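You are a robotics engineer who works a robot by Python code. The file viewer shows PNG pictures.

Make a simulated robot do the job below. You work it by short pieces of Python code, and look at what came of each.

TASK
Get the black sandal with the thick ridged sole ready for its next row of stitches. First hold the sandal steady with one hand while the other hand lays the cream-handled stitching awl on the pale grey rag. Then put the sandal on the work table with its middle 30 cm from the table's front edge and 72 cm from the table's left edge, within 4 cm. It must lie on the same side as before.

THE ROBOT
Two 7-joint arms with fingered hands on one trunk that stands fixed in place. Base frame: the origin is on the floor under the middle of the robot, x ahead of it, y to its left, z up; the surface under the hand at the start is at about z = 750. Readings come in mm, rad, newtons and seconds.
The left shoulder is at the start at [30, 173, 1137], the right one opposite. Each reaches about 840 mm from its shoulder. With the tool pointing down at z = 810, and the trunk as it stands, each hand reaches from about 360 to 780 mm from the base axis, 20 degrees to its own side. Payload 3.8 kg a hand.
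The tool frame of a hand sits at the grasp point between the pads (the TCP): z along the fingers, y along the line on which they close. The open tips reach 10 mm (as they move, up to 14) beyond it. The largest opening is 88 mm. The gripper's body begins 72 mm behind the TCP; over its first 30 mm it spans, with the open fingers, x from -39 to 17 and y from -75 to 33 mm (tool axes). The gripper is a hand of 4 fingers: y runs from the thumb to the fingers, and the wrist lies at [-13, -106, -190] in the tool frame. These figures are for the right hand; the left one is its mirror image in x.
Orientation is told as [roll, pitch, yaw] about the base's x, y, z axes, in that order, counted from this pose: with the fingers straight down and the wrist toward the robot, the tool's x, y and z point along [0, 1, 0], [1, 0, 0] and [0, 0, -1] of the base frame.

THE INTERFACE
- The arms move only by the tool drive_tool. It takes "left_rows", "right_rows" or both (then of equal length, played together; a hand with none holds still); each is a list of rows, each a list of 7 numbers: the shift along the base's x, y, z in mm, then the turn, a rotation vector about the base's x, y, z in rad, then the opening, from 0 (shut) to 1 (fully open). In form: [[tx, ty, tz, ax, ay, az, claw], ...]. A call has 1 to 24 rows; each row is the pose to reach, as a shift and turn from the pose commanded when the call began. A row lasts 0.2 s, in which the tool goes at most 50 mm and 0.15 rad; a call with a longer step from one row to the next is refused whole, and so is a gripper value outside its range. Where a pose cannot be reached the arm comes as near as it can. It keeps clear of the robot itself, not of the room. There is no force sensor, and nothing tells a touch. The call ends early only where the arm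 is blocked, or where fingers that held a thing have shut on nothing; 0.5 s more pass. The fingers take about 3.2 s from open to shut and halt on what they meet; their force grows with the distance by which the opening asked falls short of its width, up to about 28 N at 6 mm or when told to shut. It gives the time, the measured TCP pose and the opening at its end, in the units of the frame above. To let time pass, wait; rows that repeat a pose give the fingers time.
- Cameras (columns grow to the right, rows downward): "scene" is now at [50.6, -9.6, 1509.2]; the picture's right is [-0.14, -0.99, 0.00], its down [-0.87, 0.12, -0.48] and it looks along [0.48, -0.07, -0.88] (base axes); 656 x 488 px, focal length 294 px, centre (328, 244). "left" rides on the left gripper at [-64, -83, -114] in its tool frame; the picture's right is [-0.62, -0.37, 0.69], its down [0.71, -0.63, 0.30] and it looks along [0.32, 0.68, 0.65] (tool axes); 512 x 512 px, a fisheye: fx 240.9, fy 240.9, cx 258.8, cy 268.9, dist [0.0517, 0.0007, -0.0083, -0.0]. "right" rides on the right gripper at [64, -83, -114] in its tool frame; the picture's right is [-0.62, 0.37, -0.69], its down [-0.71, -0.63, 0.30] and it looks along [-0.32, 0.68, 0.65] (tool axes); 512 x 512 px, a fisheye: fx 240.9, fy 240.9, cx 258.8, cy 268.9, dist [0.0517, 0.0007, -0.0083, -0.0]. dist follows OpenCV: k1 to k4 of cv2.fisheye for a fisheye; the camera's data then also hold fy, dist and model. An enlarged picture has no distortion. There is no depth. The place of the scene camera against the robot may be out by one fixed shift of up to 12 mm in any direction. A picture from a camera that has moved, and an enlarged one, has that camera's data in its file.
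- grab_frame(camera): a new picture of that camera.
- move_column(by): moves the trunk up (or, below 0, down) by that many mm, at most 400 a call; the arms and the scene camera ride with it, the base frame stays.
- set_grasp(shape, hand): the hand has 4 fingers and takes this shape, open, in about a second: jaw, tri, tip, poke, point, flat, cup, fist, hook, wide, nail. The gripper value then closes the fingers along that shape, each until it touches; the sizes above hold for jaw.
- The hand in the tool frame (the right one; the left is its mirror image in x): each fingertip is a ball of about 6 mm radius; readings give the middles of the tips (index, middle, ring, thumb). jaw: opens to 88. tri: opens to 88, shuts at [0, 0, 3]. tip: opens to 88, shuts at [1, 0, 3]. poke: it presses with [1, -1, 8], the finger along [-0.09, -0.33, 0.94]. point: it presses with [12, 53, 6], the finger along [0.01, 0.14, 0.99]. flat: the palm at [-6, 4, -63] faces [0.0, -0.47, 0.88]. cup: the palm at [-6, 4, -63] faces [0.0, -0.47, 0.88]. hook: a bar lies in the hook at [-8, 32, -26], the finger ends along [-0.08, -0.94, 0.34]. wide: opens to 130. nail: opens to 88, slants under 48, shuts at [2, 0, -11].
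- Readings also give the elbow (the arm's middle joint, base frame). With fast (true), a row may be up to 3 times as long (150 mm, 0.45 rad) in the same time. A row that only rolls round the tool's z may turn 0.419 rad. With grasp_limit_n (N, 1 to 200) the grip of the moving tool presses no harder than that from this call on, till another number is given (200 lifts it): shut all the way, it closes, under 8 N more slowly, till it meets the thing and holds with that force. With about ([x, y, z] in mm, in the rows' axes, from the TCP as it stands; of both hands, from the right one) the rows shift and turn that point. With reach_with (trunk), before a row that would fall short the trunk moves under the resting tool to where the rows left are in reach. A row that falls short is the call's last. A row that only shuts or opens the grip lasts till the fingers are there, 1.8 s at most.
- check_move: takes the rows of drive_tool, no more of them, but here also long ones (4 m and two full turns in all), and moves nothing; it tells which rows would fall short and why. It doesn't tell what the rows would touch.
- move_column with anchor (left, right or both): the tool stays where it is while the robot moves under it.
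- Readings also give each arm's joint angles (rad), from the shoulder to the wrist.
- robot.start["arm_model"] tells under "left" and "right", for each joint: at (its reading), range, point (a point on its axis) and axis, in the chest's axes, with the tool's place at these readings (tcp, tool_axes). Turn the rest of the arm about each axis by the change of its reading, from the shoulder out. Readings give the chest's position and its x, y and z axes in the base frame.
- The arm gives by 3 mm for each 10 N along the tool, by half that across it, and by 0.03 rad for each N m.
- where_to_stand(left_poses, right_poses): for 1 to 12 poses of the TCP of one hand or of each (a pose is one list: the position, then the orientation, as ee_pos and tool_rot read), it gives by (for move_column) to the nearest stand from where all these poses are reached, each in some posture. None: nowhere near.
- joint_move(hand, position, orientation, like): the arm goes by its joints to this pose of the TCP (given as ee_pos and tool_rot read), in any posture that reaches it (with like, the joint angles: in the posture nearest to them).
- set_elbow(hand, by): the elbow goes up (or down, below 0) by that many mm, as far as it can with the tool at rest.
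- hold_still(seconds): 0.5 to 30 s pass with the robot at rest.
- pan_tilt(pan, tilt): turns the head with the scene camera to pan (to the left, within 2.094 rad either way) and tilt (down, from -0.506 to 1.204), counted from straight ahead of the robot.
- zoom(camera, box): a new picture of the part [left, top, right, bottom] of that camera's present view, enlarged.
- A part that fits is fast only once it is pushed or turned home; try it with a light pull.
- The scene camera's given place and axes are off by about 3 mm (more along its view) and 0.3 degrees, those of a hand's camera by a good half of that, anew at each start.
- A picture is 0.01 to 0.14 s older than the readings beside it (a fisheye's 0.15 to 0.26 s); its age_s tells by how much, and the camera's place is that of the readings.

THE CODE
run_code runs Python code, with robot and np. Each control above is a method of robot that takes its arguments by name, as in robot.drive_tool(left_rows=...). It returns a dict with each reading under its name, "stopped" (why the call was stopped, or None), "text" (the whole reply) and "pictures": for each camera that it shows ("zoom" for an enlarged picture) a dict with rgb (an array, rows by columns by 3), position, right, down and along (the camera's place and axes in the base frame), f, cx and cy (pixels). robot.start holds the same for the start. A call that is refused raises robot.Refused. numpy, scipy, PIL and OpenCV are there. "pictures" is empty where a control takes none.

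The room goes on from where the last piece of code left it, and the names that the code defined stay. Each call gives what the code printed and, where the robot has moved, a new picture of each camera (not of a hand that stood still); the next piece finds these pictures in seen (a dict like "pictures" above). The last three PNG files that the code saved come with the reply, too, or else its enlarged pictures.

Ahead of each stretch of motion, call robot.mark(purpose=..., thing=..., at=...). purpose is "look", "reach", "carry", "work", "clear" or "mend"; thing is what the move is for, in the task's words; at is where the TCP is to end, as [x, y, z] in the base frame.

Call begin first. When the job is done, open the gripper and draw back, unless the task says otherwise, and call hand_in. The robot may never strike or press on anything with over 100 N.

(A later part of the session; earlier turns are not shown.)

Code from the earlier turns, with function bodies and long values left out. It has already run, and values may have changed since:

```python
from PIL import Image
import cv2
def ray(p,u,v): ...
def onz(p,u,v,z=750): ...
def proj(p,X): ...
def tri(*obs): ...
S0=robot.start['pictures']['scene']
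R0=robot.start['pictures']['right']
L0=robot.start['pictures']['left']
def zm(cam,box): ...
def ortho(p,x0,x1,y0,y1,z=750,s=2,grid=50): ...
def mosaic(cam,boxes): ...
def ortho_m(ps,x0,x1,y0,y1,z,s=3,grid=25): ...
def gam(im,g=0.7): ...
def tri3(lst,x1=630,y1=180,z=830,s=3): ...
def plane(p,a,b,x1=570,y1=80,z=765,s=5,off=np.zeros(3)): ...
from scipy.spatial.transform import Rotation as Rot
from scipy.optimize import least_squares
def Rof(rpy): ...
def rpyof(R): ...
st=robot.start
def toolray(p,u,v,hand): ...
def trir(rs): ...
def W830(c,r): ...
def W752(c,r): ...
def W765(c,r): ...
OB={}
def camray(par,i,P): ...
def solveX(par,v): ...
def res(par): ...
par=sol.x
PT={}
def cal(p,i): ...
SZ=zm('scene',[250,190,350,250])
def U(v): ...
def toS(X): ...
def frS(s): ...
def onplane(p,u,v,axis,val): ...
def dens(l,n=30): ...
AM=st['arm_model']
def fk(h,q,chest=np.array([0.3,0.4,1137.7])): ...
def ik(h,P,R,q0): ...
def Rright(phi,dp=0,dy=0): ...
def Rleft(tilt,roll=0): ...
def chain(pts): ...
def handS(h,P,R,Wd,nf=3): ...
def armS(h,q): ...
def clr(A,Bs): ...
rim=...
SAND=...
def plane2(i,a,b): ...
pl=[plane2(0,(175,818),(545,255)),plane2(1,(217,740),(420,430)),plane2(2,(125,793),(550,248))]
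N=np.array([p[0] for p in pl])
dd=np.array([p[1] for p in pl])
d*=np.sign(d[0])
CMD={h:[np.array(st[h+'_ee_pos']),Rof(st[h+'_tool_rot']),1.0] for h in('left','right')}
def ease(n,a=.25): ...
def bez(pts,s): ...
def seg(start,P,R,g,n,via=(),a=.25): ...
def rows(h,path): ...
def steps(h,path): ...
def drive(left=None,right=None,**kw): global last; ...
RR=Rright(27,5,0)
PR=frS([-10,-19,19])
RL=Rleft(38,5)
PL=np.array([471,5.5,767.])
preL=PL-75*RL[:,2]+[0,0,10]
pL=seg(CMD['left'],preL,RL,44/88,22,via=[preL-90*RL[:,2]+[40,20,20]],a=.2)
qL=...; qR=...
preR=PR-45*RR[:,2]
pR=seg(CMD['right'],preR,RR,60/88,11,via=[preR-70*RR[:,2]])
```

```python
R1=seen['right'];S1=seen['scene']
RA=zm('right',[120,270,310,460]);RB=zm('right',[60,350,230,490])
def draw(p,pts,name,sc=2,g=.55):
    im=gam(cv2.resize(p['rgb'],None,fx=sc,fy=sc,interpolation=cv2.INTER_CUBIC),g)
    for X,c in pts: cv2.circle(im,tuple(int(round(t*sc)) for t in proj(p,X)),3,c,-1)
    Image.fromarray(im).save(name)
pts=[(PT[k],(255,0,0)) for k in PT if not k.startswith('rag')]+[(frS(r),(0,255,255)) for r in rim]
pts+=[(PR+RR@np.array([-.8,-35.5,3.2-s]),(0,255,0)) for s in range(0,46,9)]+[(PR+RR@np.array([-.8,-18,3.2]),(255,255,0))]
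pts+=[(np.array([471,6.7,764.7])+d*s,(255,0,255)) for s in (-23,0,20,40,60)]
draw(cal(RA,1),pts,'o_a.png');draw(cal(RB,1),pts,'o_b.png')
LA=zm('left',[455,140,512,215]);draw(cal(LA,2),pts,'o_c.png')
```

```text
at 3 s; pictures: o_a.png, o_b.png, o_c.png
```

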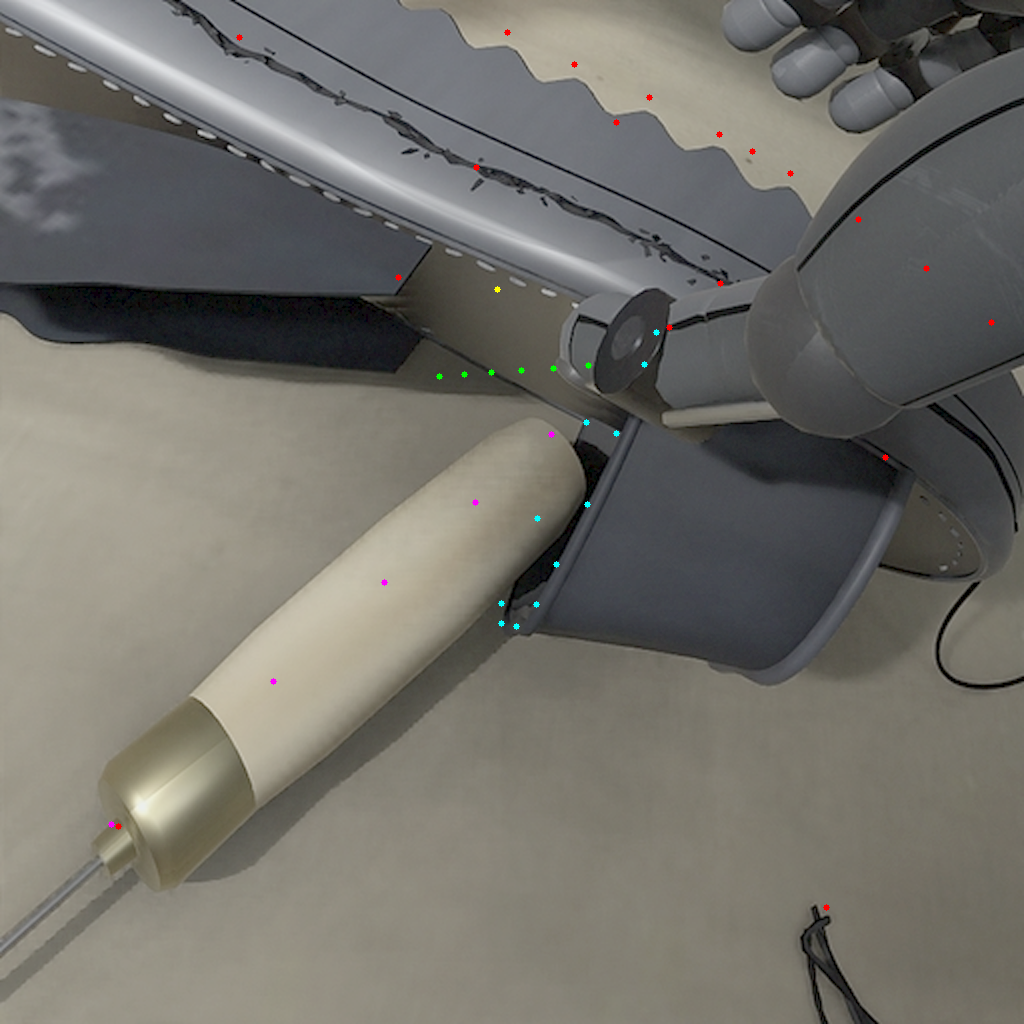

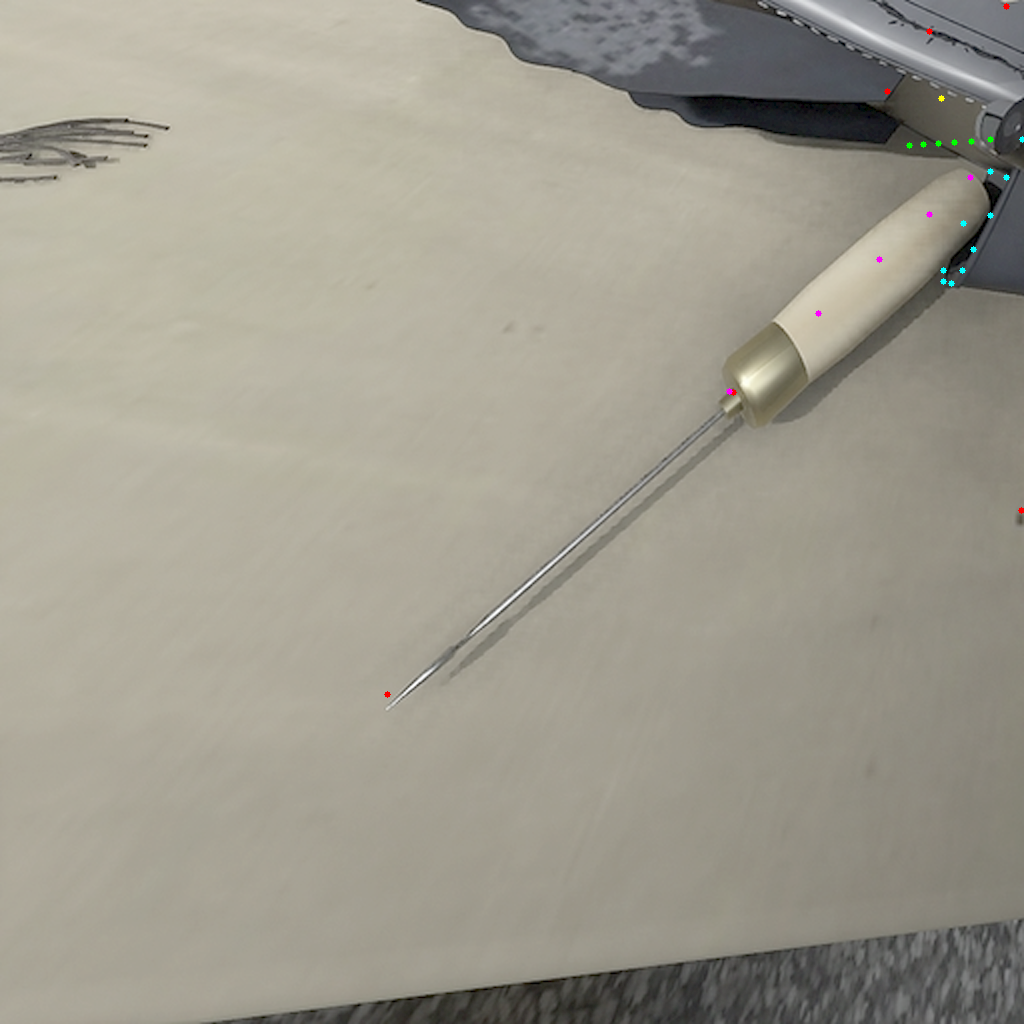

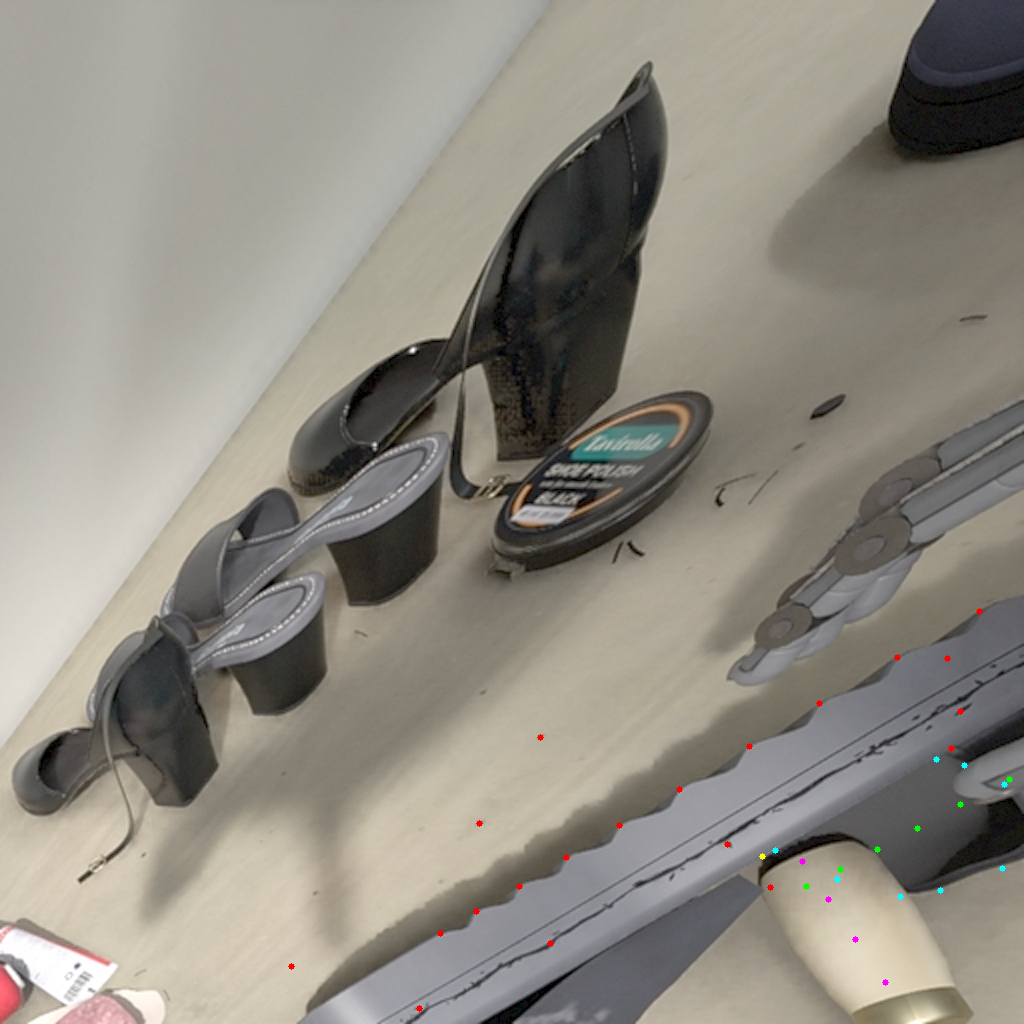

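```python
def ptray(p,u,v): o,w=ray(p,u,v);return o+100*w
# general bundle: views -> (camera kind, picture); mount error shared per camera in its own axes
VW=[('s',S0),('r',R0),('l',L0),('r',R1)]
OB2={k:{i:P for i,P in enumerate(v) if P is not None} for k,v in OB.items() if k!='dotC'}
for k,(p,u,v) in dict(speck1=(RA,478,184),speck2=(RA,692,282),heelstrapcorner=(RA,396,296),pk1=(RA,510,47),pk2=(RA,580,81),pk3=(RA,652,113),pk4=(RA,721,148),pk5=(RA,791,188),pk0=(RA,445,11),thr=(RA,816,908),tip=(RB,387,710),ferrule=(RA,112,850),dot5=(RB,1021,519)).items():
    if k!='speck2': OB2[k][3]=ptray(p,u/2,v/2)
def vray(x,i,P):
    kind,p=VW[i];j='srl'.index(kind);A=np.array([p['right'],p['down'],p['along']]).T
    return p['position']+A@x[6*j:6*j+3]+x[19+6*i:22+6*i],Rot.from_rotvec(A@x[6*j+3:6*j+6]+x[22+6*i:25+6*i]).apply(U(P-p['position']))
def sX(x,v):
    rs=[vray(x,i,P) for i,P in v.items()];wt=[1/np.linalg.norm(o-[520,0,790])**2 for o,w in rs]
    A=sum(k*(np.eye(3)-np.outer(w,w)) for k,(o,w) in zip(wt,rs));b=sum(k*(np.eye(3)-np.outer(w,w))@o for k,(o,w) in zip(wt,rs));X=np.linalg.solve(A,b)
    return X,np.concatenate([np.cross(X-o,w) for o,w in rs])
def res2(x):
    r=[]
    for k,v in OB2.items():
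        X,e=sX(x,v);r+=list(e/.6)
        if k.startswith('dot'): r.append((X[2]-x[18])/1.)
    r+=list(x[0:3]/6)+list(x[3:6]/.005)+list(x[6:9]/1.5)+list(x[9:12]/.003)+list(x[12:15]/1.5)+list(x[15:18]/.003)+[(x[18]-750)/3]
    return np.r_[r,x[19:]/np.tile([.4,.4,.4,.0012,.0012,.0012],len(VW))]
def bundle():
    global xb,PT2
    s=least_squares(res2,np.r_[np.zeros(18),750.,np.zeros(6*len(VW))],x_scale=np.r_[np.tile([1,1,1,.002,.002,.002],3),1,np.tile([1,1,1,.002,.002,.002],len(VW))],loss='soft_l1',f_scale=2);xb=s.x
    print(xb[:18].reshape(3,6),xb[18],s.cost);PT2={}
    for k,v in OB2.items():
        X,e=sX(xb,v);PT2[k]=X;print(k,X.round(1),toS(X).round(1),np.abs(e).max().round(1))
bundle()
def cal2(p,i):
    q=dict(p);kind=VW[i][0];j='srl'.index(kind);A=np.array([p['right'],p['down'],p['along']]).T
    q['position']=p['position']+A@xb[6*j:6*j+3]+xb[19+6*i:22+6*i];Rr=Rot.from_rotvec(A@xb[6*j+3:6*j+6]+xb[22+6*i:25+6*i])
    for a in('right','down','along'):q[a]=Rr.apply(np.array(p[a]))
    return q
for u,v in ((456,253),(486,266),(517,281),(548,293)):
    b=min((sum(tri((cal2(RA,3),u/2,v/2),(cal2(SZ,0),us/2,467/2))[1]),us) for us in range(630,820));X=tri((cal2(RA,3),u/2,v/2),(cal2(SZ,0),b[1]/2,467/2))[0];print('stitch',b,X,toS(X).round(1))
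```

```text
[[-38.115 -30.964  68.144  -0.004  -0.001   0.001]
 [-14.142 -48.312 -15.191  -0.     -0.004  -0.028]
 [  2.471 -12.187   0.498  -0.      0.002  -0.   ]] 812.477812772037 1048.4587323208953
ferrule [456.   49.3 817.7] [  21.4 -101.5  -22.8] 8.8
strapcorner [501.5   1.7 880.2] [-15.2 -24.6 -54.3] 1.0
speck1 [521.1  46.6 876.3] [ 33.6 -19.4 -50.9] 11.0
speck2 [505.8  -2.  888. ] [-18.  -16.8 -59.1] 0.5
ridge0 [557.2  85.8 882. ] [ 80.9   5.6 -49. ] 1.1
dot2 [617.   -3.9 814.3] [16.  51.4 50.4] 0.5
dot3 [631.  -46.7 811.6] [-20.9  72.7  65.4] 0.7
nail [545.  -82.5 808.2] [-79.1   3.8  42. ] 0.1
dot4 [629.6  87.1 813.3] [106.8  40.8  40.6] 1.6
thr [472.6 -58.8 800.5] [-76.4 -68.7  17.5] 8.8
dot5 [452.4 -30.  798.6] [-54.3 -94.1   6.6] 5.9
heelstrapcorner [505.4  49.8 866. ] [ 32.8 -38.2 -48. ] 10.8
seam_a [531.1  73.5 873.4] [ 62.3 -18.1 -49.1] 0.6
seam_b [543.4 109.8 873.2] [100.5 -15.8 -50.4] 1.3
pk0 [553.9  73.5 879.8] [ 68.3   4.7 -46.2] 2.7
pk1 [550.1  60.8 881.8] [ 55.    5.1 -47.4] 2.5
pk2 [546.1  47.9 884.6] [ 41.3   5.7 -49.3] 2.4
pk3 [541.8  35.1 888.2] [ 27.7   6.4 -51.9] 4.0
pk4 [536.6  23.3 892.2] [ 14.6   6.2 -55.5] 4.6
pk5 [531.5  11.3 895.7] [  1.5   5.9 -58.7] 4.5
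pk6 [529.    2.3 894.5] [ -7.7   5.3 -57. ] 0.7
pk7 [524.5  -9.5 896.4] [-20.4   5.  -58.4] 0.9
pk8 [520.2 -21.3 896.7] [-33.    4.  -58.3] 0.9
pk9 [516.7 -32.1 895. ] [-44.2   2.7 -56.3] 1.2
pk10 [511.7 -44.  893.5] [-56.9   0.5 -54.7] 0.6
dotA [555.4 318.2 813.2] [307.2 -78.5 -26.7] 0.2
dotB [648.5 175.8 813.2] [197.1  36.8  32.8] 0.2
dotD [648.6 266.1 812.5] [283.6  15.5  18.2] 0.3
rag1 [595.7 319.4 811.9] [319.8 -43.7 -10.4] 0.1
rag2 [502.6 256.7 814.4] [ 233.3 -110.1  -37.3] 0.5
rag3 [643.  160.3 815.8] [180.4  36.7  31. ] 0.7
rag4 [503.2 273.  815.6] [ 249.1 -112.9  -40.9] 0.5
tip [417.4  75.5 830.7] [  34.8 -136.3  -53.7] 7.1
stitch (10.8, 630) [549.3  44.4 822.3] [ 42.7 -16.2   9.2]
stitch (6.0, 630) [536.3  41.6 839.8] [ 35.3 -19.9 -11.1]
stitch (2.2, 630) [521.1  39.5 860.1] [ 27.8 -24.4 -35. ]
stitch (0.0, 633) [508.6  37.8 876.9] [ 21.6 -28.1 -54.7]
at 3 s; pictures: none, as the robot has not moved
```

```python
for p in (R1,RA,RB,seen['right']): print(p['position'],p['right'],p['along'],p['rgb'].shape)
for k,v in OB2.items():
    if 3 in v: X,e=sX(np.r_[np.zeros(18),750.,np.zeros(24)],v);print(k,X.round(1),np.abs(e).max().round(1))
```

```text
[404.9  23.1 950.1] [-0.005 -0.871  0.491] [ 0.844 -0.268 -0.466] (512, 512, 3)
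[404.9  23.1 950.1] [-0.005 -0.871  0.491] [ 0.844 -0.268 -0.466] (512, 512, 3)
[404.9  23.1 950.1] [-0.005 -0.871  0.491] [ 0.844 -0.268 -0.466] (512, 512, 3)
[404.9  23.1 950.1] [-0.005 -0.871  0.491] [ 0.844 -0.268 -0.466] (512, 512, 3)
ferrule [450.   18.8 761.7] 3.8
speck1 [524.6   9.9 826.2] 2.6
thr [ 457.9 -100.4  752. ] 3.6
dot5 [437.8 -67.5 752.1] 2.8
heelstrapcorner [506.7  14.9 814.7] 3.4
pk0 [562.8  36.5 831.3] 17.0
pk1 [556.5  22.2 834.3] 18.0
pk2 [550.1   7.8 838.3] 19.5
pk3 [543.5  -6.2 842.9] 20.7
pk4 [536.1 -19.  847.8] 20.4
pk5 [528.9 -31.6 852. ] 19.3
tip [408.2  49.4 754.2] 3.1
at 3 s; pictures: none, as the robot has not moved
```

```python
for i in range(11): OB2[f'pk{i}'].pop(3,None)
for i,(u,v) in enumerate(((445,11),(510,47),(580,81),(652,113),(721,148),(791,188))): OB2[f'pk{i+2}'][3]=ptray(RA,u/2,v/2)
bundle()
for u,v in ((456,253),(486,266),(517,281),(548,293)):
    b=min((sum(tri((cal2(RA,3),u/2,v/2),(cal2(SZ,0),us/2,467/2))[1]),us) for us in range(630,820));X=tri((cal2(RA,3),u/2,v/2),(cal2(SZ,0),b[1]/2,467/2))[0];print('stitch',b,X,toS(X).round(1))
```

```text
[[-5.096  0.803 -3.371 -0.001  0.    -0.001]
 [-1.675 -1.189  0.674 -0.     0.001 -0.   ]
 [ 2.085  0.456  0.527 -0.003  0.002  0.   ]] 750.7929995561262 26.69332032768271
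ferrule [450.8  20.3 761.6] [  -4.3 -122.4   31.1] 0.9
strapcorner [504.  -26.6 829.2] [-38.4 -36.8  -2.1] 0.8
speck1 [524.6  11.5 827. ] [  4.  -28.5   1.2] 0.6
speck2 [508.9 -31.  838. ] [-41.9 -27.8  -7.6] 0.2
ridge0 [570.3  71.4 831.1] [73.9 -0.4  4.7] 0.6
dot2 [640.  -33.3 751.3] [ -1.8  52.6 121.4] 0.3
dot3 [653.9 -84.  750.8] [-46.5  76.5 135.8] 0.1
nail [ 550.1 -124.4  753.3] [-114.5   -4.5  100.9] 0.3
dot4 [657.1  73.6 750.3] [105.4  42.4 110.7] 0.1
thr [459.3 -99.2 751. ] [-115.7  -91.4   64.4] 1.4
dot5 [439.2 -66.3 750.5] [ -89.9 -117.    51.5] 0.4
heelstrapcorner [506.9  16.4 815.4] [  4.4 -50.    4.2] 0.7
seam_a [539.4  57.1 821.3] [ 52.1 -28.3   4.3] 0.6
seam_b [554.3  99.5 821.2] [ 97.  -25.2   2.8] 0.5
pk0 [566.6  58.7 832. ] [60.7 -0.4  4.5] 0.1
pk1 [562.2  44.8 832.7] [46.1 -0.6  4.6] 0.4
pk2 [557.7  29.7 833.2] [30.3 -0.9  5. ] 0.7
pk3 [553.   15.6 834.8] [15.4 -1.1  4.1] 0.3
pk4 [547.1   1.5 838.6] [ 0.  -1.5  0.9] 0.5
pk5 [541.2 -12.4 842.8] [-15.2  -1.7  -2.8] 0.4
pk6 [536.2 -26.1 845.3] [-29.9  -1.9  -4.7] 0.4
pk7 [530.8 -39.8 847.4] [-44.7  -2.6  -6.2] 0.2
pk8 [525.5 -53.7 847.8] [-59.4  -3.8  -6.3] 0.3
pk9 [519.3 -67.  848.7] [-74.   -5.9  -7.2] 0.5
pk10 [513.  -80.8 847.7] [-89.   -8.6  -6.4] 0.1
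dotA [566.8 343.1 750.6] [338.1 -99.9  30.3] 0.1
dotB [675.6 177.  751. ] [209.6  34.9  99.5] 0.2
dotD [674.9 282.2 751.1] [310.1   9.8  81.3] 0.2
rag1 [613.6 344.4 749.9] [352.5 -59.3  48.5] 0.0
rag2 [505.3 271.1 751.8] [ 251.7 -136.8   18.2] 0.4
rag3 [669.4 158.7 754. ] [190.2  34.8  97.5] 0.5
rag4 [506.  290.2 753. ] [ 270.1 -140.1   14.1] 0.3
tip [409.1  51.1 756.4] [  13.7 -168.5   14.9] 0.2
stitch (0.0, 658) [516.3  10.2 818.3] [  0.9 -39.    6.2]
stitch (0.0, 683) [514.7   4.9 819.6] [ -4.7 -38.6   5.3]
stitch (0.0, 710) [513.8  -0.9 819.8] [-10.5 -38.    5.7]
stitch (0.0, 734) [511.2  -6.  822.6] [-16.3 -37.9   3.1]
at 3 s; pictures: none, as the robot has not moved
```

```python
PR=frS([-10,-20.5,20])
p=seg(CMD['right'],PR,RR,54/88,5)
p+=[[PR,RR,0.0]]
drive(right=p,grasp_limit_n=25)
```

```text
time: 5.8
left_ee_pos: [508.4, 306.5, 1044.0]
left_tool_rot: [0.002, -0.002, 0.001]
left_gripper_width: 87.7
left_shape: jaw
left_fingertips: [[-5.7, 48.8, 2.4], [9.3, 49.5, 2.4], [23.8, 49.5, -0.5], [0.2, -49.8, 1.5]]
left_joint angles: [0.195, 0.305, -0.089, 1.929, -0.38, 0.206, -0.045]
left_elbow: [156.2, 302.7, 1406.9]
right_ee_pos: [534.2, -6.7, 813.3]
right_tool_rot: [0.408, -0.334, -0.263]
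right_gripper_width: 28.5
right_shape: jaw
right_fingertips: [[4.2, 21.5, 3.1], [-8.6, 22.2, 3.0], [-22.5, 22.0, -0.2], [0.1, -22.3, 2.6]]
right_joint angles: [-0.546, 1.323, -0.417, 1.96, 0.246, -1.004, 0.532]
right_elbow: [310.9, -45.5, 1232.9]
right joints allow a turn about the tool's z of: [5.585, -4.887]
trunk travel left (down, up): [-144.0, 446.0]
chest position: [0.3, 0.5, 1138.1]
chest axes: [[1.0, 0.0, -0.0003], [0.0, 1.0, -0.0001], [0.0003, 0.0001, 1.0]]
head pan, tilt: [-0.138, 1.07]
right err [-0.6  0.2 -0.7] [0.002 0.002 0.002]
at 6 s; pictures: scene, right
```

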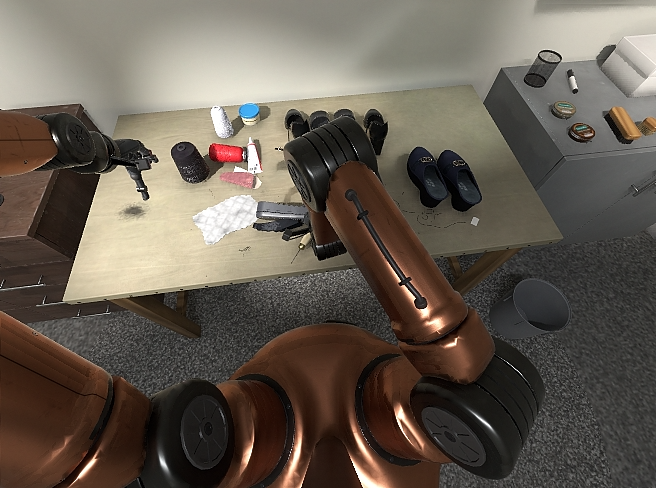

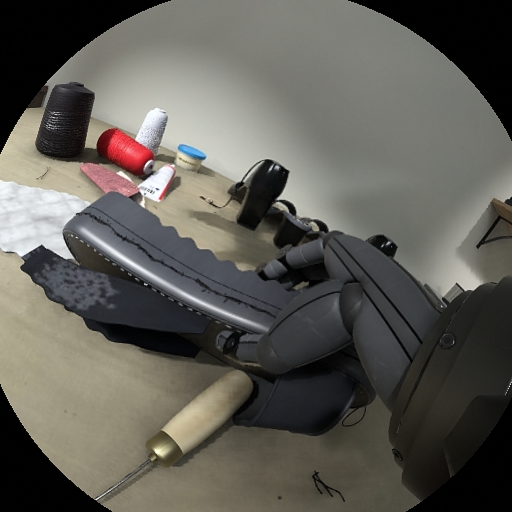

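```python
R2=seen['right'];G2=dict(last)
def cal3(p,kind):
    q=dict(p);j='srl'.index(kind);A=np.array([p['right'],p['down'],p['along']]).T
    q['position']=p['position']+A@xb[6*j:6*j+3];Rr=Rot.from_rotvec(A@xb[6*j+3:6*j+6])
    for a in('right','down','along'):q[a]=Rr.apply(np.array(p[a]))
    return q
RC=zm('right',[120,280,320,480])
def plane3(i,P1,P2):
    o,w1=vray(xb,i,P1);_,w2=vray(xb,i,P2);n=U(np.cross(w1,w2));return n,n@o
pl=[plane3(0,W765(175,818),W765(545,255)),plane3(1,W765(217,740),W765(420,430)),plane3(2,W765(125,793),W765(550,248)),plane3(3,ptray(RB,387/2,710/2),ptray(RA,535/2,468/2))]
N=np.array([p[0] for p in pl]);dd=np.array([p[1] for p in pl]);d=np.linalg.svd(N)[2][-1];d*=np.sign(d[0]);print(d)
A0=np.r_[452,np.linalg.lstsq(N[:,1:],dd-N[:,0]*452,rcond=None)[0]];print(A0,N@A0-dd)
def awlrad(p,u,v):
    o,w=ray(p,u,v);n=np.cross(w,d);dist=(o-A0)@U(n);s=np.linalg.lstsq(np.c_[d,-w],o-A0,rcond=None)[0][0];return round(s,1),round(dist,1)
print([awlrad(cal2(RA,3),u/2,v/2) for u,v in ((103,772),(165,889),(192,698),(256,806),(260,626),(340,747),(360,537),(440,658),(450,467),(530,567),(515,421),(583,505),(565,440))])
pts=[(PT2[k],(255,0,0)) for k in PT2 if not k.startswith('rag')]+[(A0+d*s,(255,0,255)) for s in (0,20,40,60,80)]
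draw(cal3(RC,'r'),pts,'o_a.png')
```

```text
[ 0.809 -0.579  0.097]
[452.     20.254 760.968] [ 0.686 -0.491 -0.042 -0.175]
[(np.float64(1.8), np.float64(-8.3)), (np.float64(1.4), np.float64(9.2)), (np.float64(13.9), np.float64(-8.3)), (np.float64(13.8), np.float64(9.8)), (np.float64(25.4), np.float64(-10.1)), (np.float64(25.8), np.float64(12.3)), (np.float64(44.1), np.float64(-10.9)), (np.float64(43.9), np.float64(13.7)), (np.float64(63.4), np.float64(-10.4)), (np.float64(64.6), np.float64(13.7)), (np.float64(79.1), np.float64(-9.2)), (np.float64(80.1), np.float64(12.6)), (np.float64(85.6), np.float64(0.5))]
at 6 s; pictures: o_a.png
```

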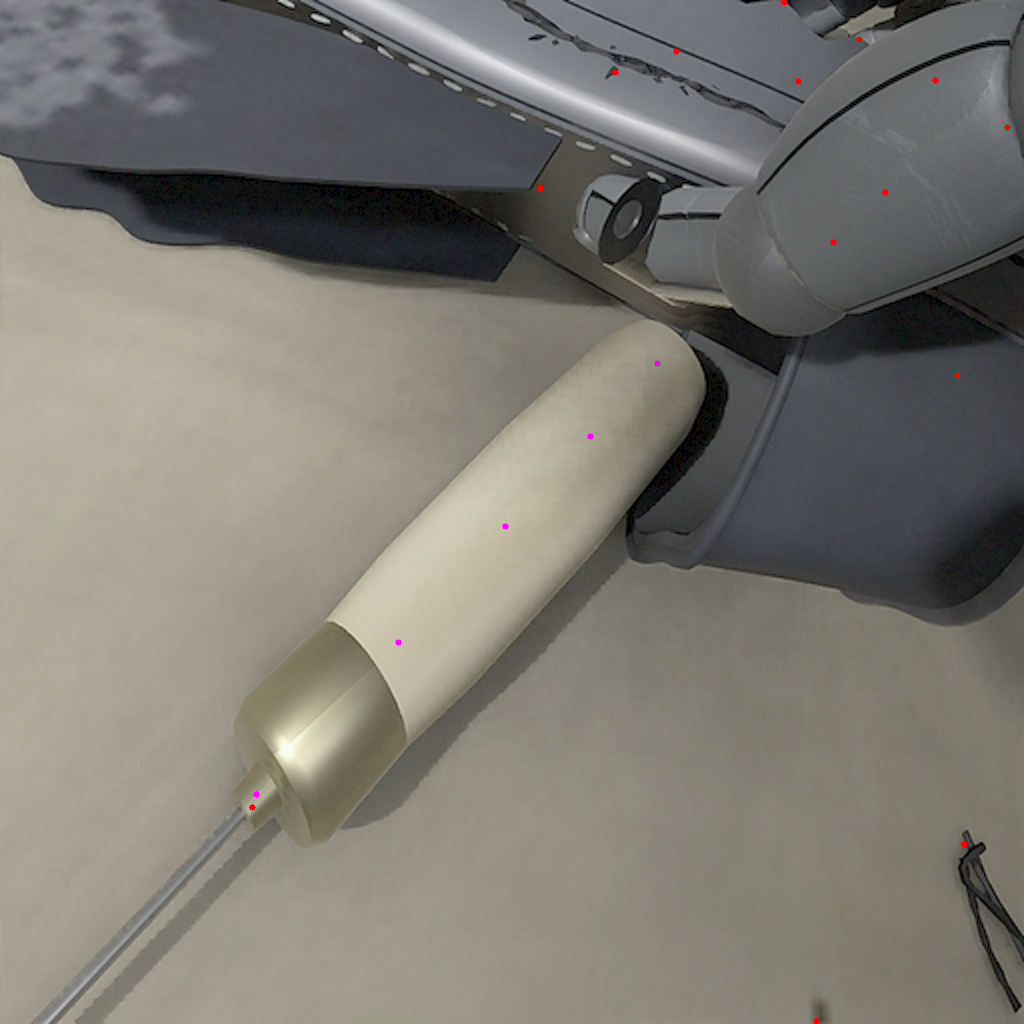

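```python
GA=A0+d*26+[-.4,-.6,0]
RL=Rleft(38,5);PL=GA-3*RL[:,2]
robot.mark(purpose='reach',thing='cream-handled stitching awl',at=[float(v) for v in PL])
r=robot.set_grasp(shape='tri',hand='left');print(r['text'])
```

```text
time: 6.7
left_ee_pos: [508.4, 306.5, 1044.0]
left_tool_rot: [0.002, -0.002, 0.001]
left_gripper_width: 86.2
left_shape: tri
left_fingertips: [[-7.3, 48.5, 2.2], [7.5, 50.2, 2.8], [20.0, -6.4, -43.7], [0.2, -49.8, 1.5]]
left_joint angles: [0.195, 0.305, -0.089, 1.929, -0.38, 0.206, -0.044]
left_elbow: [156.2, 302.7, 1406.9]
right_ee_pos: [534.2, -6.9, 813.3]
right_tool_rot: [0.408, -0.334, -0.263]
right_gripper_width: 27.1
right_shape: jaw
right_fingertips: [[5.1, 20.4, 3.3], [-8.6, 22.2, 3.0], [-22.5, 22.0, -0.2], [0.1, -22.3, 2.6]]
right_joint angles: [-0.546, 1.323, -0.417, 1.96, 0.248, -1.004, 0.532]
right_elbow: [310.9, -45.5, 1232.9]
trunk travel left (down, up): [-144.0, 446.0]
chest position: [0.3, 0.4, 1138.1]
chest axes: [[1.0, 0.0, -0.0003], [0.0, 1.0, 0.0], [0.0003, 0.0, 1.0]]
head pan, tilt: [-0.138, 1.07]
at 7 s; pictures: scene
```

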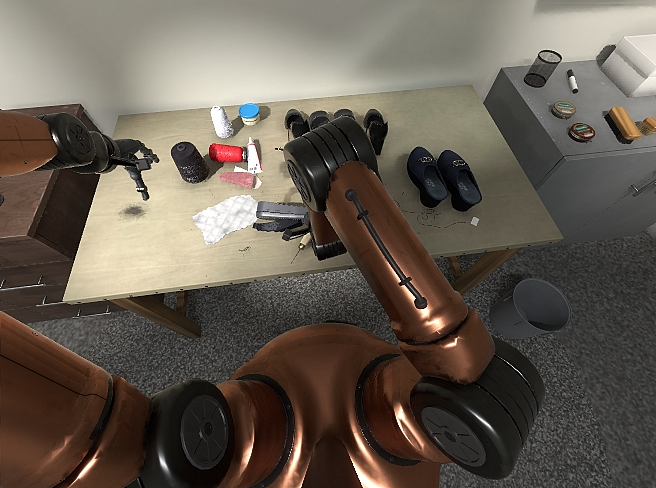

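```python
qR=np.array(r['right_joint angles']);HR={**handS('right',PR,RR,32),**armS('right',qR)}
def simL(path,q=None,verbose=True):
    q=np.array(last['left_joint angles']) if q is None else q
    for a in path:
        q,e=ik('left',a[0],a[1],q);HL={**handS('left',a[0],a[1],max(a[2]*88,22),2),**armS('left',q)}
        if verbose: print(a[0].round(),round(e,1),clr(HL,HR)[0],clr(HL,SAND)[0],min((s[:,2]-s[:,3]).min() for s in HL.values()).round(1))
    print(q.round(2));return q
preL=PL-28*RL[:,2]+[0,0,10]
pL=seg(CMD['left'],preL,RL,40/88,20,via=[preL+[-45,110,85]],a=.18);print(steps('left',pL))
dn=seg(pL[-1],PL,RL,38/88,4)
simL(pL[6:]+dn)
print(robot.check_move(left_rows=rows('left',pL+dn))['text'])
```

```text
(np.float64(28.81315424929886), 0.13558200111146992)
[462. 200. 950.] 0.0 (130.3, 'f0', 'cam') (162.6, 'f0', 'hstrap') 933.2
[456. 181. 933.] 0.0 (102.3, 'f0', 'cam') (145.2, 'f0', 'hstrap') 916.2
[452. 163. 917.] 0.0 (76.4, 'f0', 'cam') (128.8, 'f0', 'hstrap') 900.1
[448. 145. 902.] 0.0 (52.4, 'f0', 'cam') (112.8, 'f0', 'hstrap') 884.8
[446. 127. 887.] 0.0 (30.5, 'f0', 'cam') (98.4, 'f0', 'hstrap') 870.4
[444. 111. 873.] 0.0 (13.6, 'f0', 'cam') (85.1, 'f1', 'hstrap') 856.8
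[444.  94. 860.] 0.0 (3.3, 'f0', 'cam') (73.7, 'f1', 'hstrap') 843.9
[445.  79. 847.] 0.0 (-3.4, 'f1', 'cam') (64.7, 'f1', 'hstrap') 831.8
[446.  63. 834.] 0.0 (-8.0, 'palm', 'cam') (52.1, 'thumb', 'hstrap') 820.4
[449.  49. 822.] 0.0 (-7.6, 'palm', 'cam') (39.6, 'thumb', 'hstrap') 809.7
[452.  35. 811.] 0.0 (-2.5, 'palm', 'cam') (32.0, 'thumb', 'hstrap') 799.8
[456.  25. 804.] 0.0 (2.4, 'palm', 'cam') (25.4, 'f1', 'strap') 793.2
[458.  19. 799.] 0.0 (5.6, 'palm', 'cam') (21.0, 'f1', 'strap') 789.3
[458.  18. 798.] 0.0 (6.8, 'palm', 'cam') (19.7, 'f1', 'strap') 788.0
[461.  16. 792.] 0.0 (11.6, 'palm', 'cam') (17.0, 'f1', 'strap') 782.7
[465.  12. 782.] 0.0 (19.0, 'f2', 'thumb') (14.0, 'f1', 'strap') 772.1
[469.   8. 771.] 0.0 (17.7, 'f2', 'thumb') (6.8, 'f2', 'strap') 761.4
[471.   6. 766.] 0.0 (17.9, 'f2', 'thumb') (2.7, 'f2', 'strap') 756.1
[ 0.11  1.27 -0.07  1.61 -1.98 -0.74 -0.47]
every row is in reach
left fingertips at the last pose, as now bent (base frame): [[440.0, -31.0, 766.0], [449.0, -38.0, 773.0], [470.0, 20.0, 814.0], [502.0, 46.0, 762.0]]
at 7 s; pictures: scene
```

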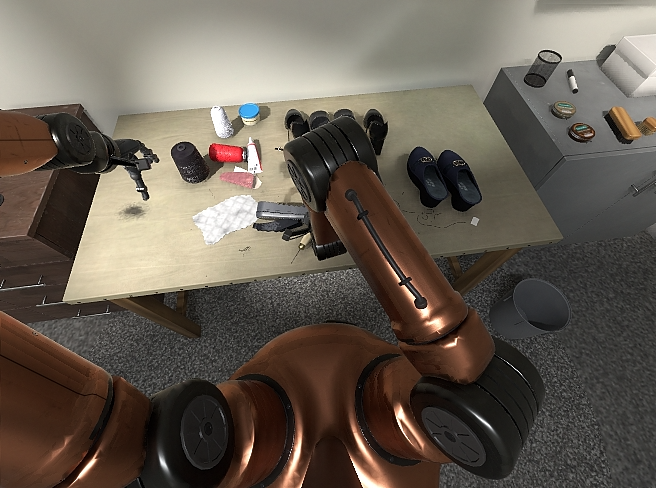

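```python
GA=A0+d*25+[-.4,-.6,0]
RL=Rleft(43,5);PL=GA-3*RL[:,2];RLp=Rleft(43,12)
preL=PL+[-8,12,28]
pL=seg(CMD['left'],preL,RLp,40/88,21,via=[[470,250,900],preL+[-10,110,8]],a=.16);print(steps('left',pL))
dn=seg(pL[-1],PL,RL,38/88,3,via=[PL+[-3,2,18]])
simL(pL[6:]+dn)
print(robot.check_move(left_rows=rows('left',pL+dn))['text'])
```

```text
(np.float64(26.268118763277275), 0.12522641590931818)
[479. 240. 927.] 0.0 (169.1, 'f0', 'cam') (159.4, 'f0', 'hstrap') 909.2
[475. 224. 909.] 0.0 (146.0, 'f0', 'cam') (136.8, 'f0', 'hstrap') 889.7
[472. 208. 892.] 0.0 (123.9, 'f0', 'cam') (116.1, 'f0', 'hstrap') 871.7
[469. 191. 875.] 0.0 (103.6, 'f0', 'cam') (97.6, 'f0', 'hstrap') 855.2
[466. 174. 861.] 0.0 (85.5, 'f0', 'cam') (81.9, 'f0', 'hstrap') 840.4
[464. 156. 847.] 0.0 (70.1, 'f0', 'cam') (68.3, 'f0', 'hstrap') 827.1
[462. 138. 835.] 0.0 (57.7, 'f0', 'cam') (55.6, 'f1', 'hstrap') 815.4
[461. 119. 824.] 0.0 (48.2, 'f1', 'cam') (44.7, 'f1', 'hstrap') 805.5
[460. 100. 815.] 0.0 (39.4, 'f1', 'cam') (39.2, 'f1', 'hstrap') 797.1
[460.  82. 807.] 0.0 (31.3, 'palm', 'cam') (37.0, 'thumb', 'hstrap') 790.5
[460.  63. 801.] 0.0 (23.1, 'palm', 'cam') (29.6, 'thumb', 'hstrap') 785.6
[460.  44. 797.] 0.0 (20.0, 'palm', 'cam') (26.5, 'thumb', 'hstrap') 782.4
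[461.  30. 795.] 0.0 (19.6, 'palm', 'cam') (24.9, 'f1', 'strap') 781.1
[462.  21. 794.] 0.0 (19.4, 'palm', 'cam') (19.4, 'f1', 'strap') 780.8
[462.  19. 794.] 0.0 (19.3, 'palm', 'cam') (17.8, 'f1', 'strap') 780.8
[465.  13. 787.] 0.0 (20.2, 'f2', 'thumb') (13.3, 'f1', 'strap') 775.3
[468.   8. 775.] 0.0 (19.7, 'f2', 'thumb') (10.9, 'f1', 'strap') 764.7
[470.   7. 766.] 0.0 (21.6, 'f2', 'thumb') (7.0, 'f2', 'strap') 756.0
[ 0.2   1.27  0.01  1.64 -1.95 -0.71 -0.61]
every row is in reach
left fingertips at the last pose, as now bent (base frame): [[439.0, -31.0, 765.0], [448.0, -37.0, 774.0], [465.0, 23.0, 813.0], [501.0, 47.0, 762.0]]
at 7 s; pictures: scene
```

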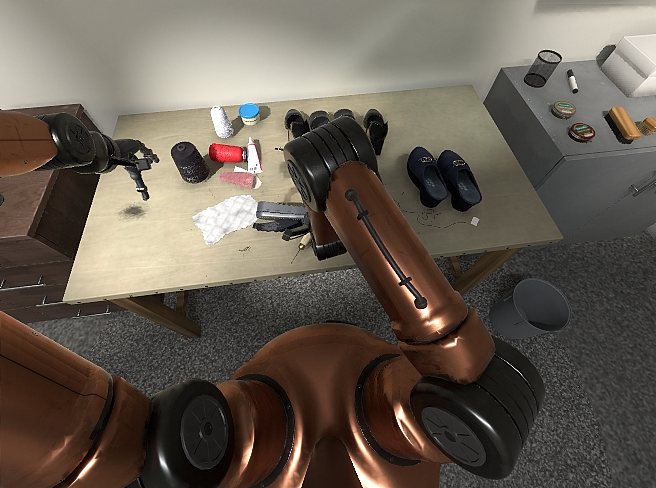

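```python
robot.mark(purpose='reach',thing='cream-handled stitching awl',at=[float(v) for v in PL])
drive(left=pL)
R3=robot.grab_frame(camera='right')['pictures']['right']
Image.fromarray(gam(cv2.resize(R3['rgb'],None,fx=2,fy=2,interpolation=cv2.INTER_CUBIC),.6)).save('o_a.png')
```

```text
time: 11.2
left_ee_pos: [463.4, 19.0, 794.0]
left_tool_rot: [0.747, -0.205, -2.219]
left_gripper_width: 40.0
left_shape: tri
left_fingertips: [[-7.2, 25.6, 4.7], [7.2, 26.8, 2.7], [21.0, -6.7, -45.4], [0.3, -27.5, 2.1]]
left_joint angles: [0.454, 1.241, 0.29, 1.656, -2.389, -0.665, -0.279]
left_elbow: [315.2, 318.8, 1156.3]
right_ee_pos: [534.0, -6.7, 813.1]
right_tool_rot: [0.408, -0.334, -0.262]
right_gripper_width: 27.0
right_shape: jaw
right_fingertips: [[5.1, 20.4, 3.3], [-8.6, 22.2, 3.0], [-22.5, 22.0, -0.2], [0.9, -22.5, 2.0]]
right_joint angles: [-0.548, 1.318, -0.417, 1.963, 0.246, -1.002, 0.532]
right_elbow: [310.9, -45.5, 1232.9]
left joints allow a turn about the tool's z of: [1.571, -2.443]
trunk travel left (down, up): [-144.0, 446.0]
chest position: [0.7, -0.3, 1135.5]
chest axes: [[1.0, 0.0, -0.0003], [0.0, 1.0, 0.0], [0.0003, 0.0, 1.0]]
head pan, tilt: [-0.138, 1.07]
left err [1.1 0.5 0.4] [ 0.006  0.003 -0.005]
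at 11 s; pictures: scene, left, o_a.png
```

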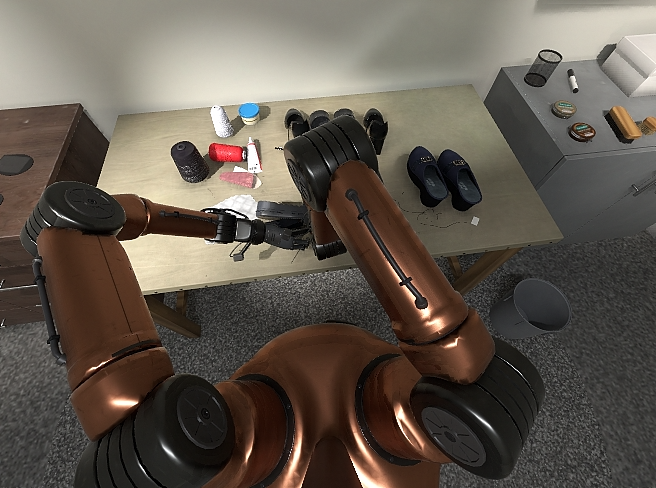

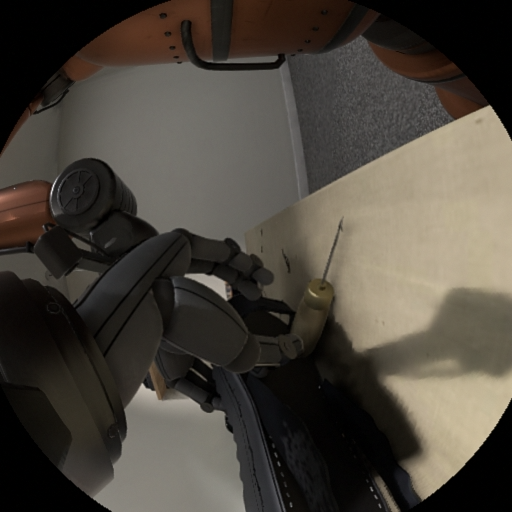

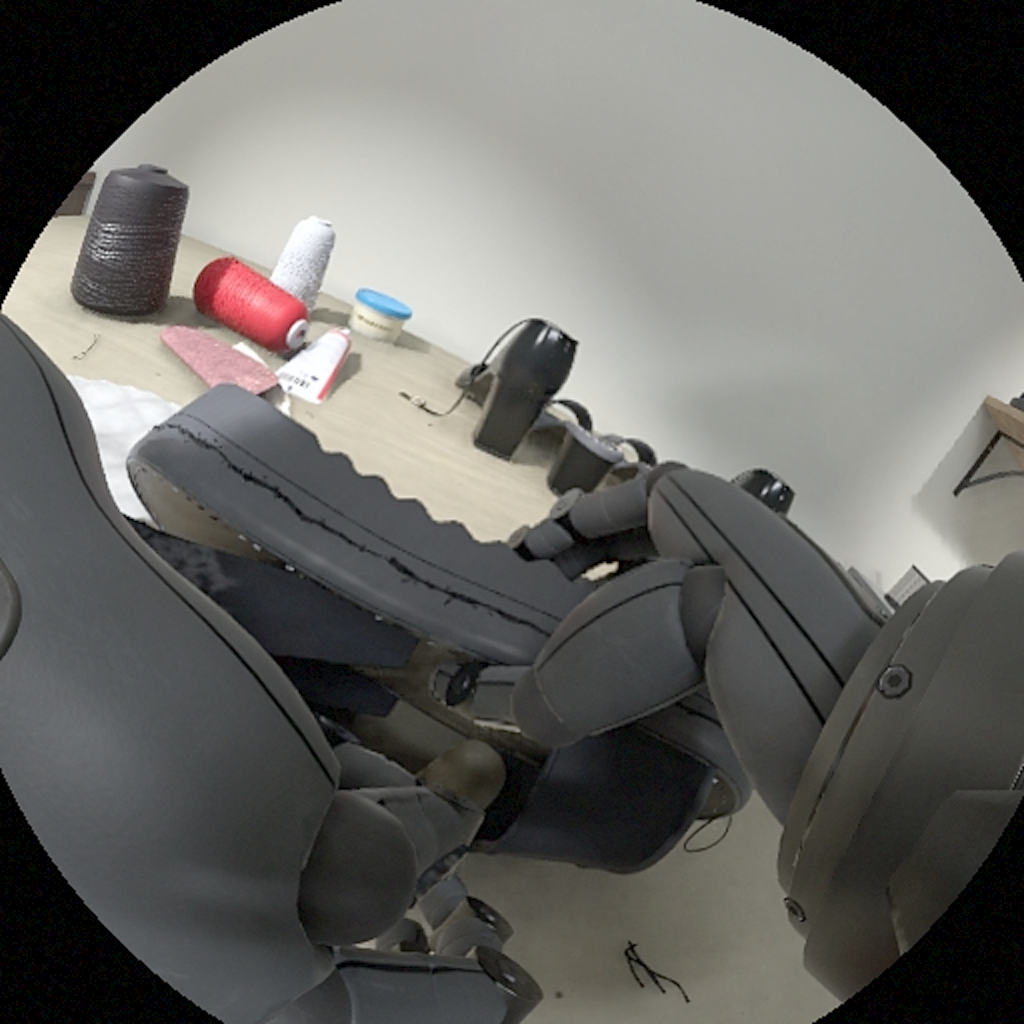

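```python
L1=seen['left'];LB=zm('left',[200,205,370,375])
tips=np.array(last['left_fingertips'])
pts=[(PT2['tip'],(255,0,0)),(PT2['thr'],(255,0,0))]+[(A0+d*s,(255,0,255)) for s in (0,25,50,80)]
for P_,R_,g in [CMD['left']]+dn: pts+=[(P_+R_@t,(0,255,0)) for t in tips[[0,1,3]]]
draw(cal3(LB,'l'),pts,'o_a.png',g=.5)
print([(PL+RL@t).round(1) for t in tips])
```

```text
[array([453.2, -13.4, 759.5]), array([460.4, -19. , 770.8]), array([464. ,  24.5, 812.3]), array([487.7,  27.6, 761.9])]
at 11 s; pictures: o_a.png
```

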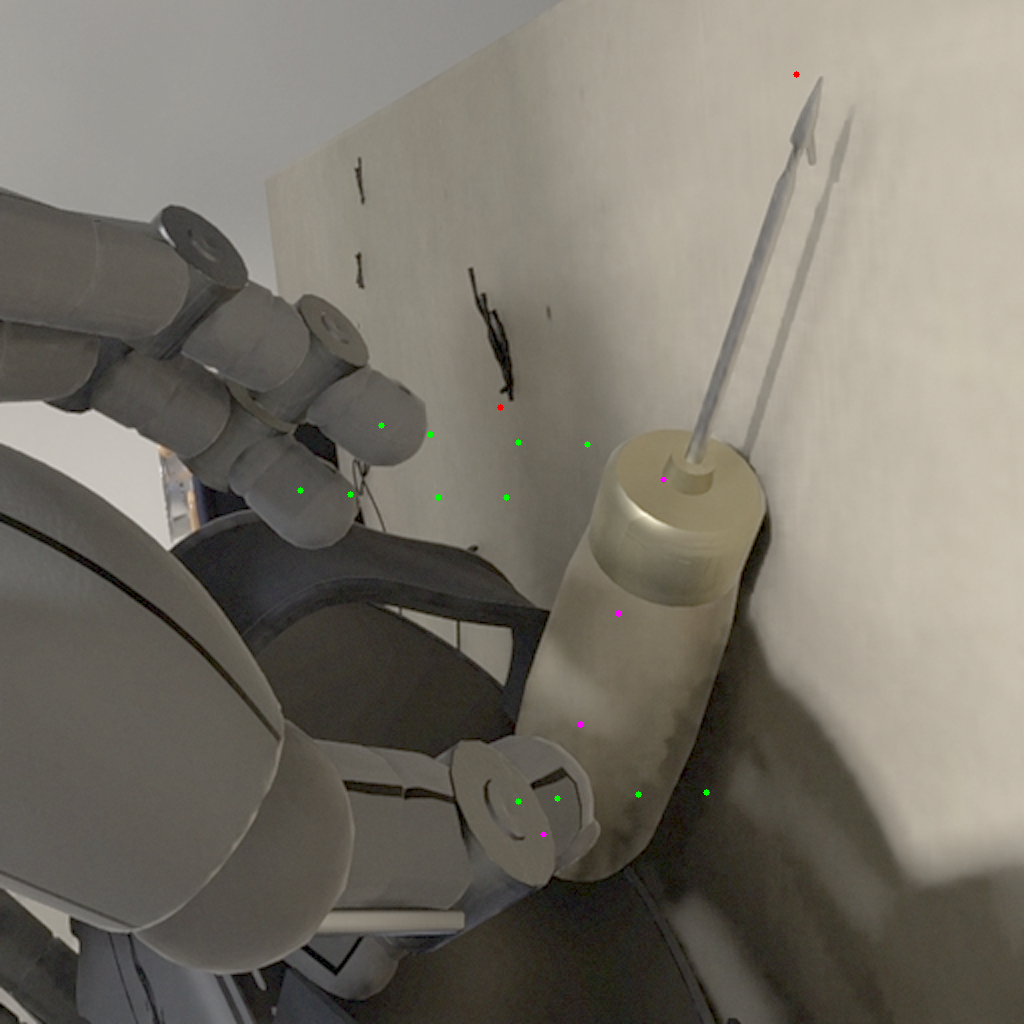

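```python
A0=A0+[0,0,-2.2];GA=A0+d*25.5+[-.6,-.6,.6]
RL=Rleft(41,5);PL=GA-3*RL[:,2]
dn=seg(CMD['left'],PL,RL,38/88,4,via=[PL+[-3,2,18]])
print([(PL+RL@t).round(1) for t in tips]);simL(dn)
drive(left=dn+[[PL,RL,0.0]],grasp_limit_n=14)
```

```text
[array([453.2, -13.6, 758.1]), array([460.8, -19.4, 769.1]), array([465.7,  23.2, 811.4]), array([487.9,  27.3, 760.3])]
[464.  15. 790.] 0.0 (20.4, 'f2', 'thumb') (14.6, 'f1', 'strap') 777.3
[467.  10. 780.] 0.0 (19.1, 'f2', 'thumb') (11.7, 'f1', 'strap') 769.3
[469.   7. 770.] 0.0 (19.3, 'f2', 'thumb') (7.9, 'f2', 'strap') 759.7
[471.   6. 764.] 0.0 (21.0, 'f2', 'thumb') (5.2, 'f2', 'strap') 754.4
[ 0.4   1.3   0.28  1.63 -2.38 -0.51 -0.31]
time: 14.1
left_ee_pos: [471.4, 5.0, 765.1]
left_tool_rot: [0.716, -0.086, -2.2]
left_gripper_width: 15.7
left_shape: tri
left_fingertips: [[-7.5, 12.4, 3.7], [8.7, 13.1, 2.6], [21.5, -5.6, -49.9], [-0.9, -16.0, 1.8]]
left_joint angles: [0.396, 1.293, 0.283, 1.634, -2.367, -0.513, -0.319]
left_elbow: [329.8, 299.7, 1149.0]
right_ee_pos: [533.9, -6.6, 813.2]
right_tool_rot: [0.408, -0.334, -0.262]
right_gripper_width: 26.9
right_shape: jaw
right_fingertips: [[5.1, 20.4, 3.3], [-8.6, 22.2, 3.0], [-22.3, 21.4, 0.4], [0.9, -22.5, 2.0]]
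right_joint angles: [-0.548, 1.318, -0.417, 1.963, 0.246, -1.002, 0.532]
right_elbow: [310.9, -45.5, 1232.9]
left joints allow a turn about the tool's z of: [1.047, -1.222]
trunk travel left (down, up): [-144.0, 446.0]
chest position: [0.6, -0.2, 1135.5]
chest axes: [[1.0, 0.0, -0.0003], [0.0, 1.0, -0.0001], [0.0003, 0.0001, 1.0]]
head pan, tilt: [-0.138, 1.07]
left err [ 0.8 -1.2  1. ] [ 0.001 -0.     0.002]
at 14 s; pictures: scene, left
```

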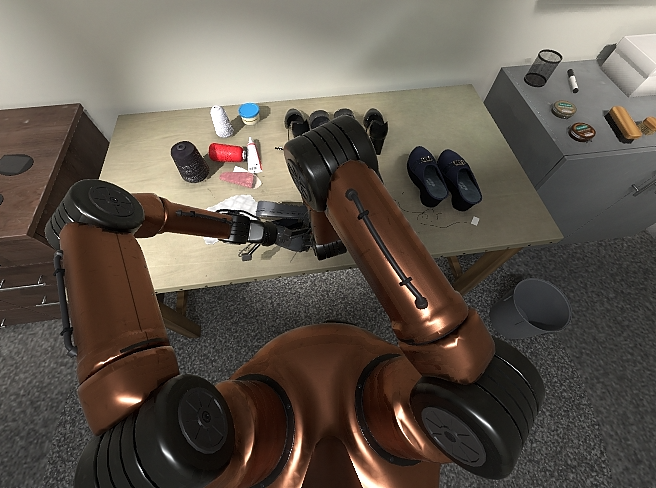

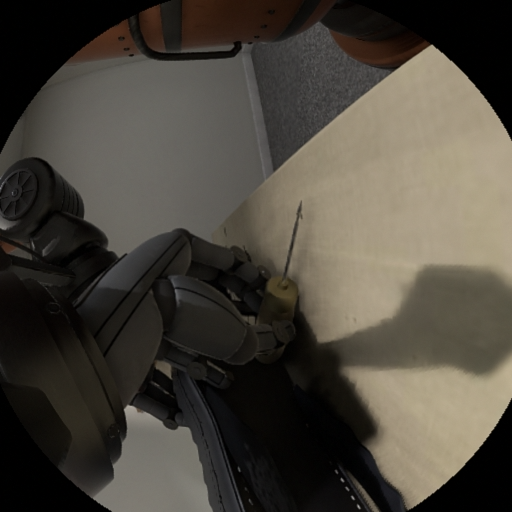

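```python
G3=dict(last);LC=zm('left',[200,195,370,375]);RD=zm('right',[130,320,330,510])
pts=[(A0+d*s,(255,0,255)) for s in (-53,0,25,50,80)]
Pm=np.array(last['left_ee_pos']);Rm=Rof(last['left_tool_rot'])
for t in np.array(last['left_fingertips'])[[0,1,3]]:
    X=Pm+Rm@t;s=(X-A0)@d;e=X-A0-s*d;print(X.round(1),s.round(1),e.round(1),np.linalg.norm(e).round(1));pts.append((X,(0,255,0)))
draw(cal3(LC,'l'),pts,'o_a.png',g=.45);draw(cal3(RD,'r'),pts,'o_b.png',g=.45)
```

```text
[461.1  -3.6 758.5] 21.2 [ -8.  -11.6  -2.3] 14.3
[470.6 -10.2 770. ] 33.8 [ -8.7 -10.9   7.9] 16.0
[481.1  17.5 761.8] 25.5 [ 8.5 11.9  0.5] 14.7
at 14 s; pictures: o_a.png, o_b.png
```

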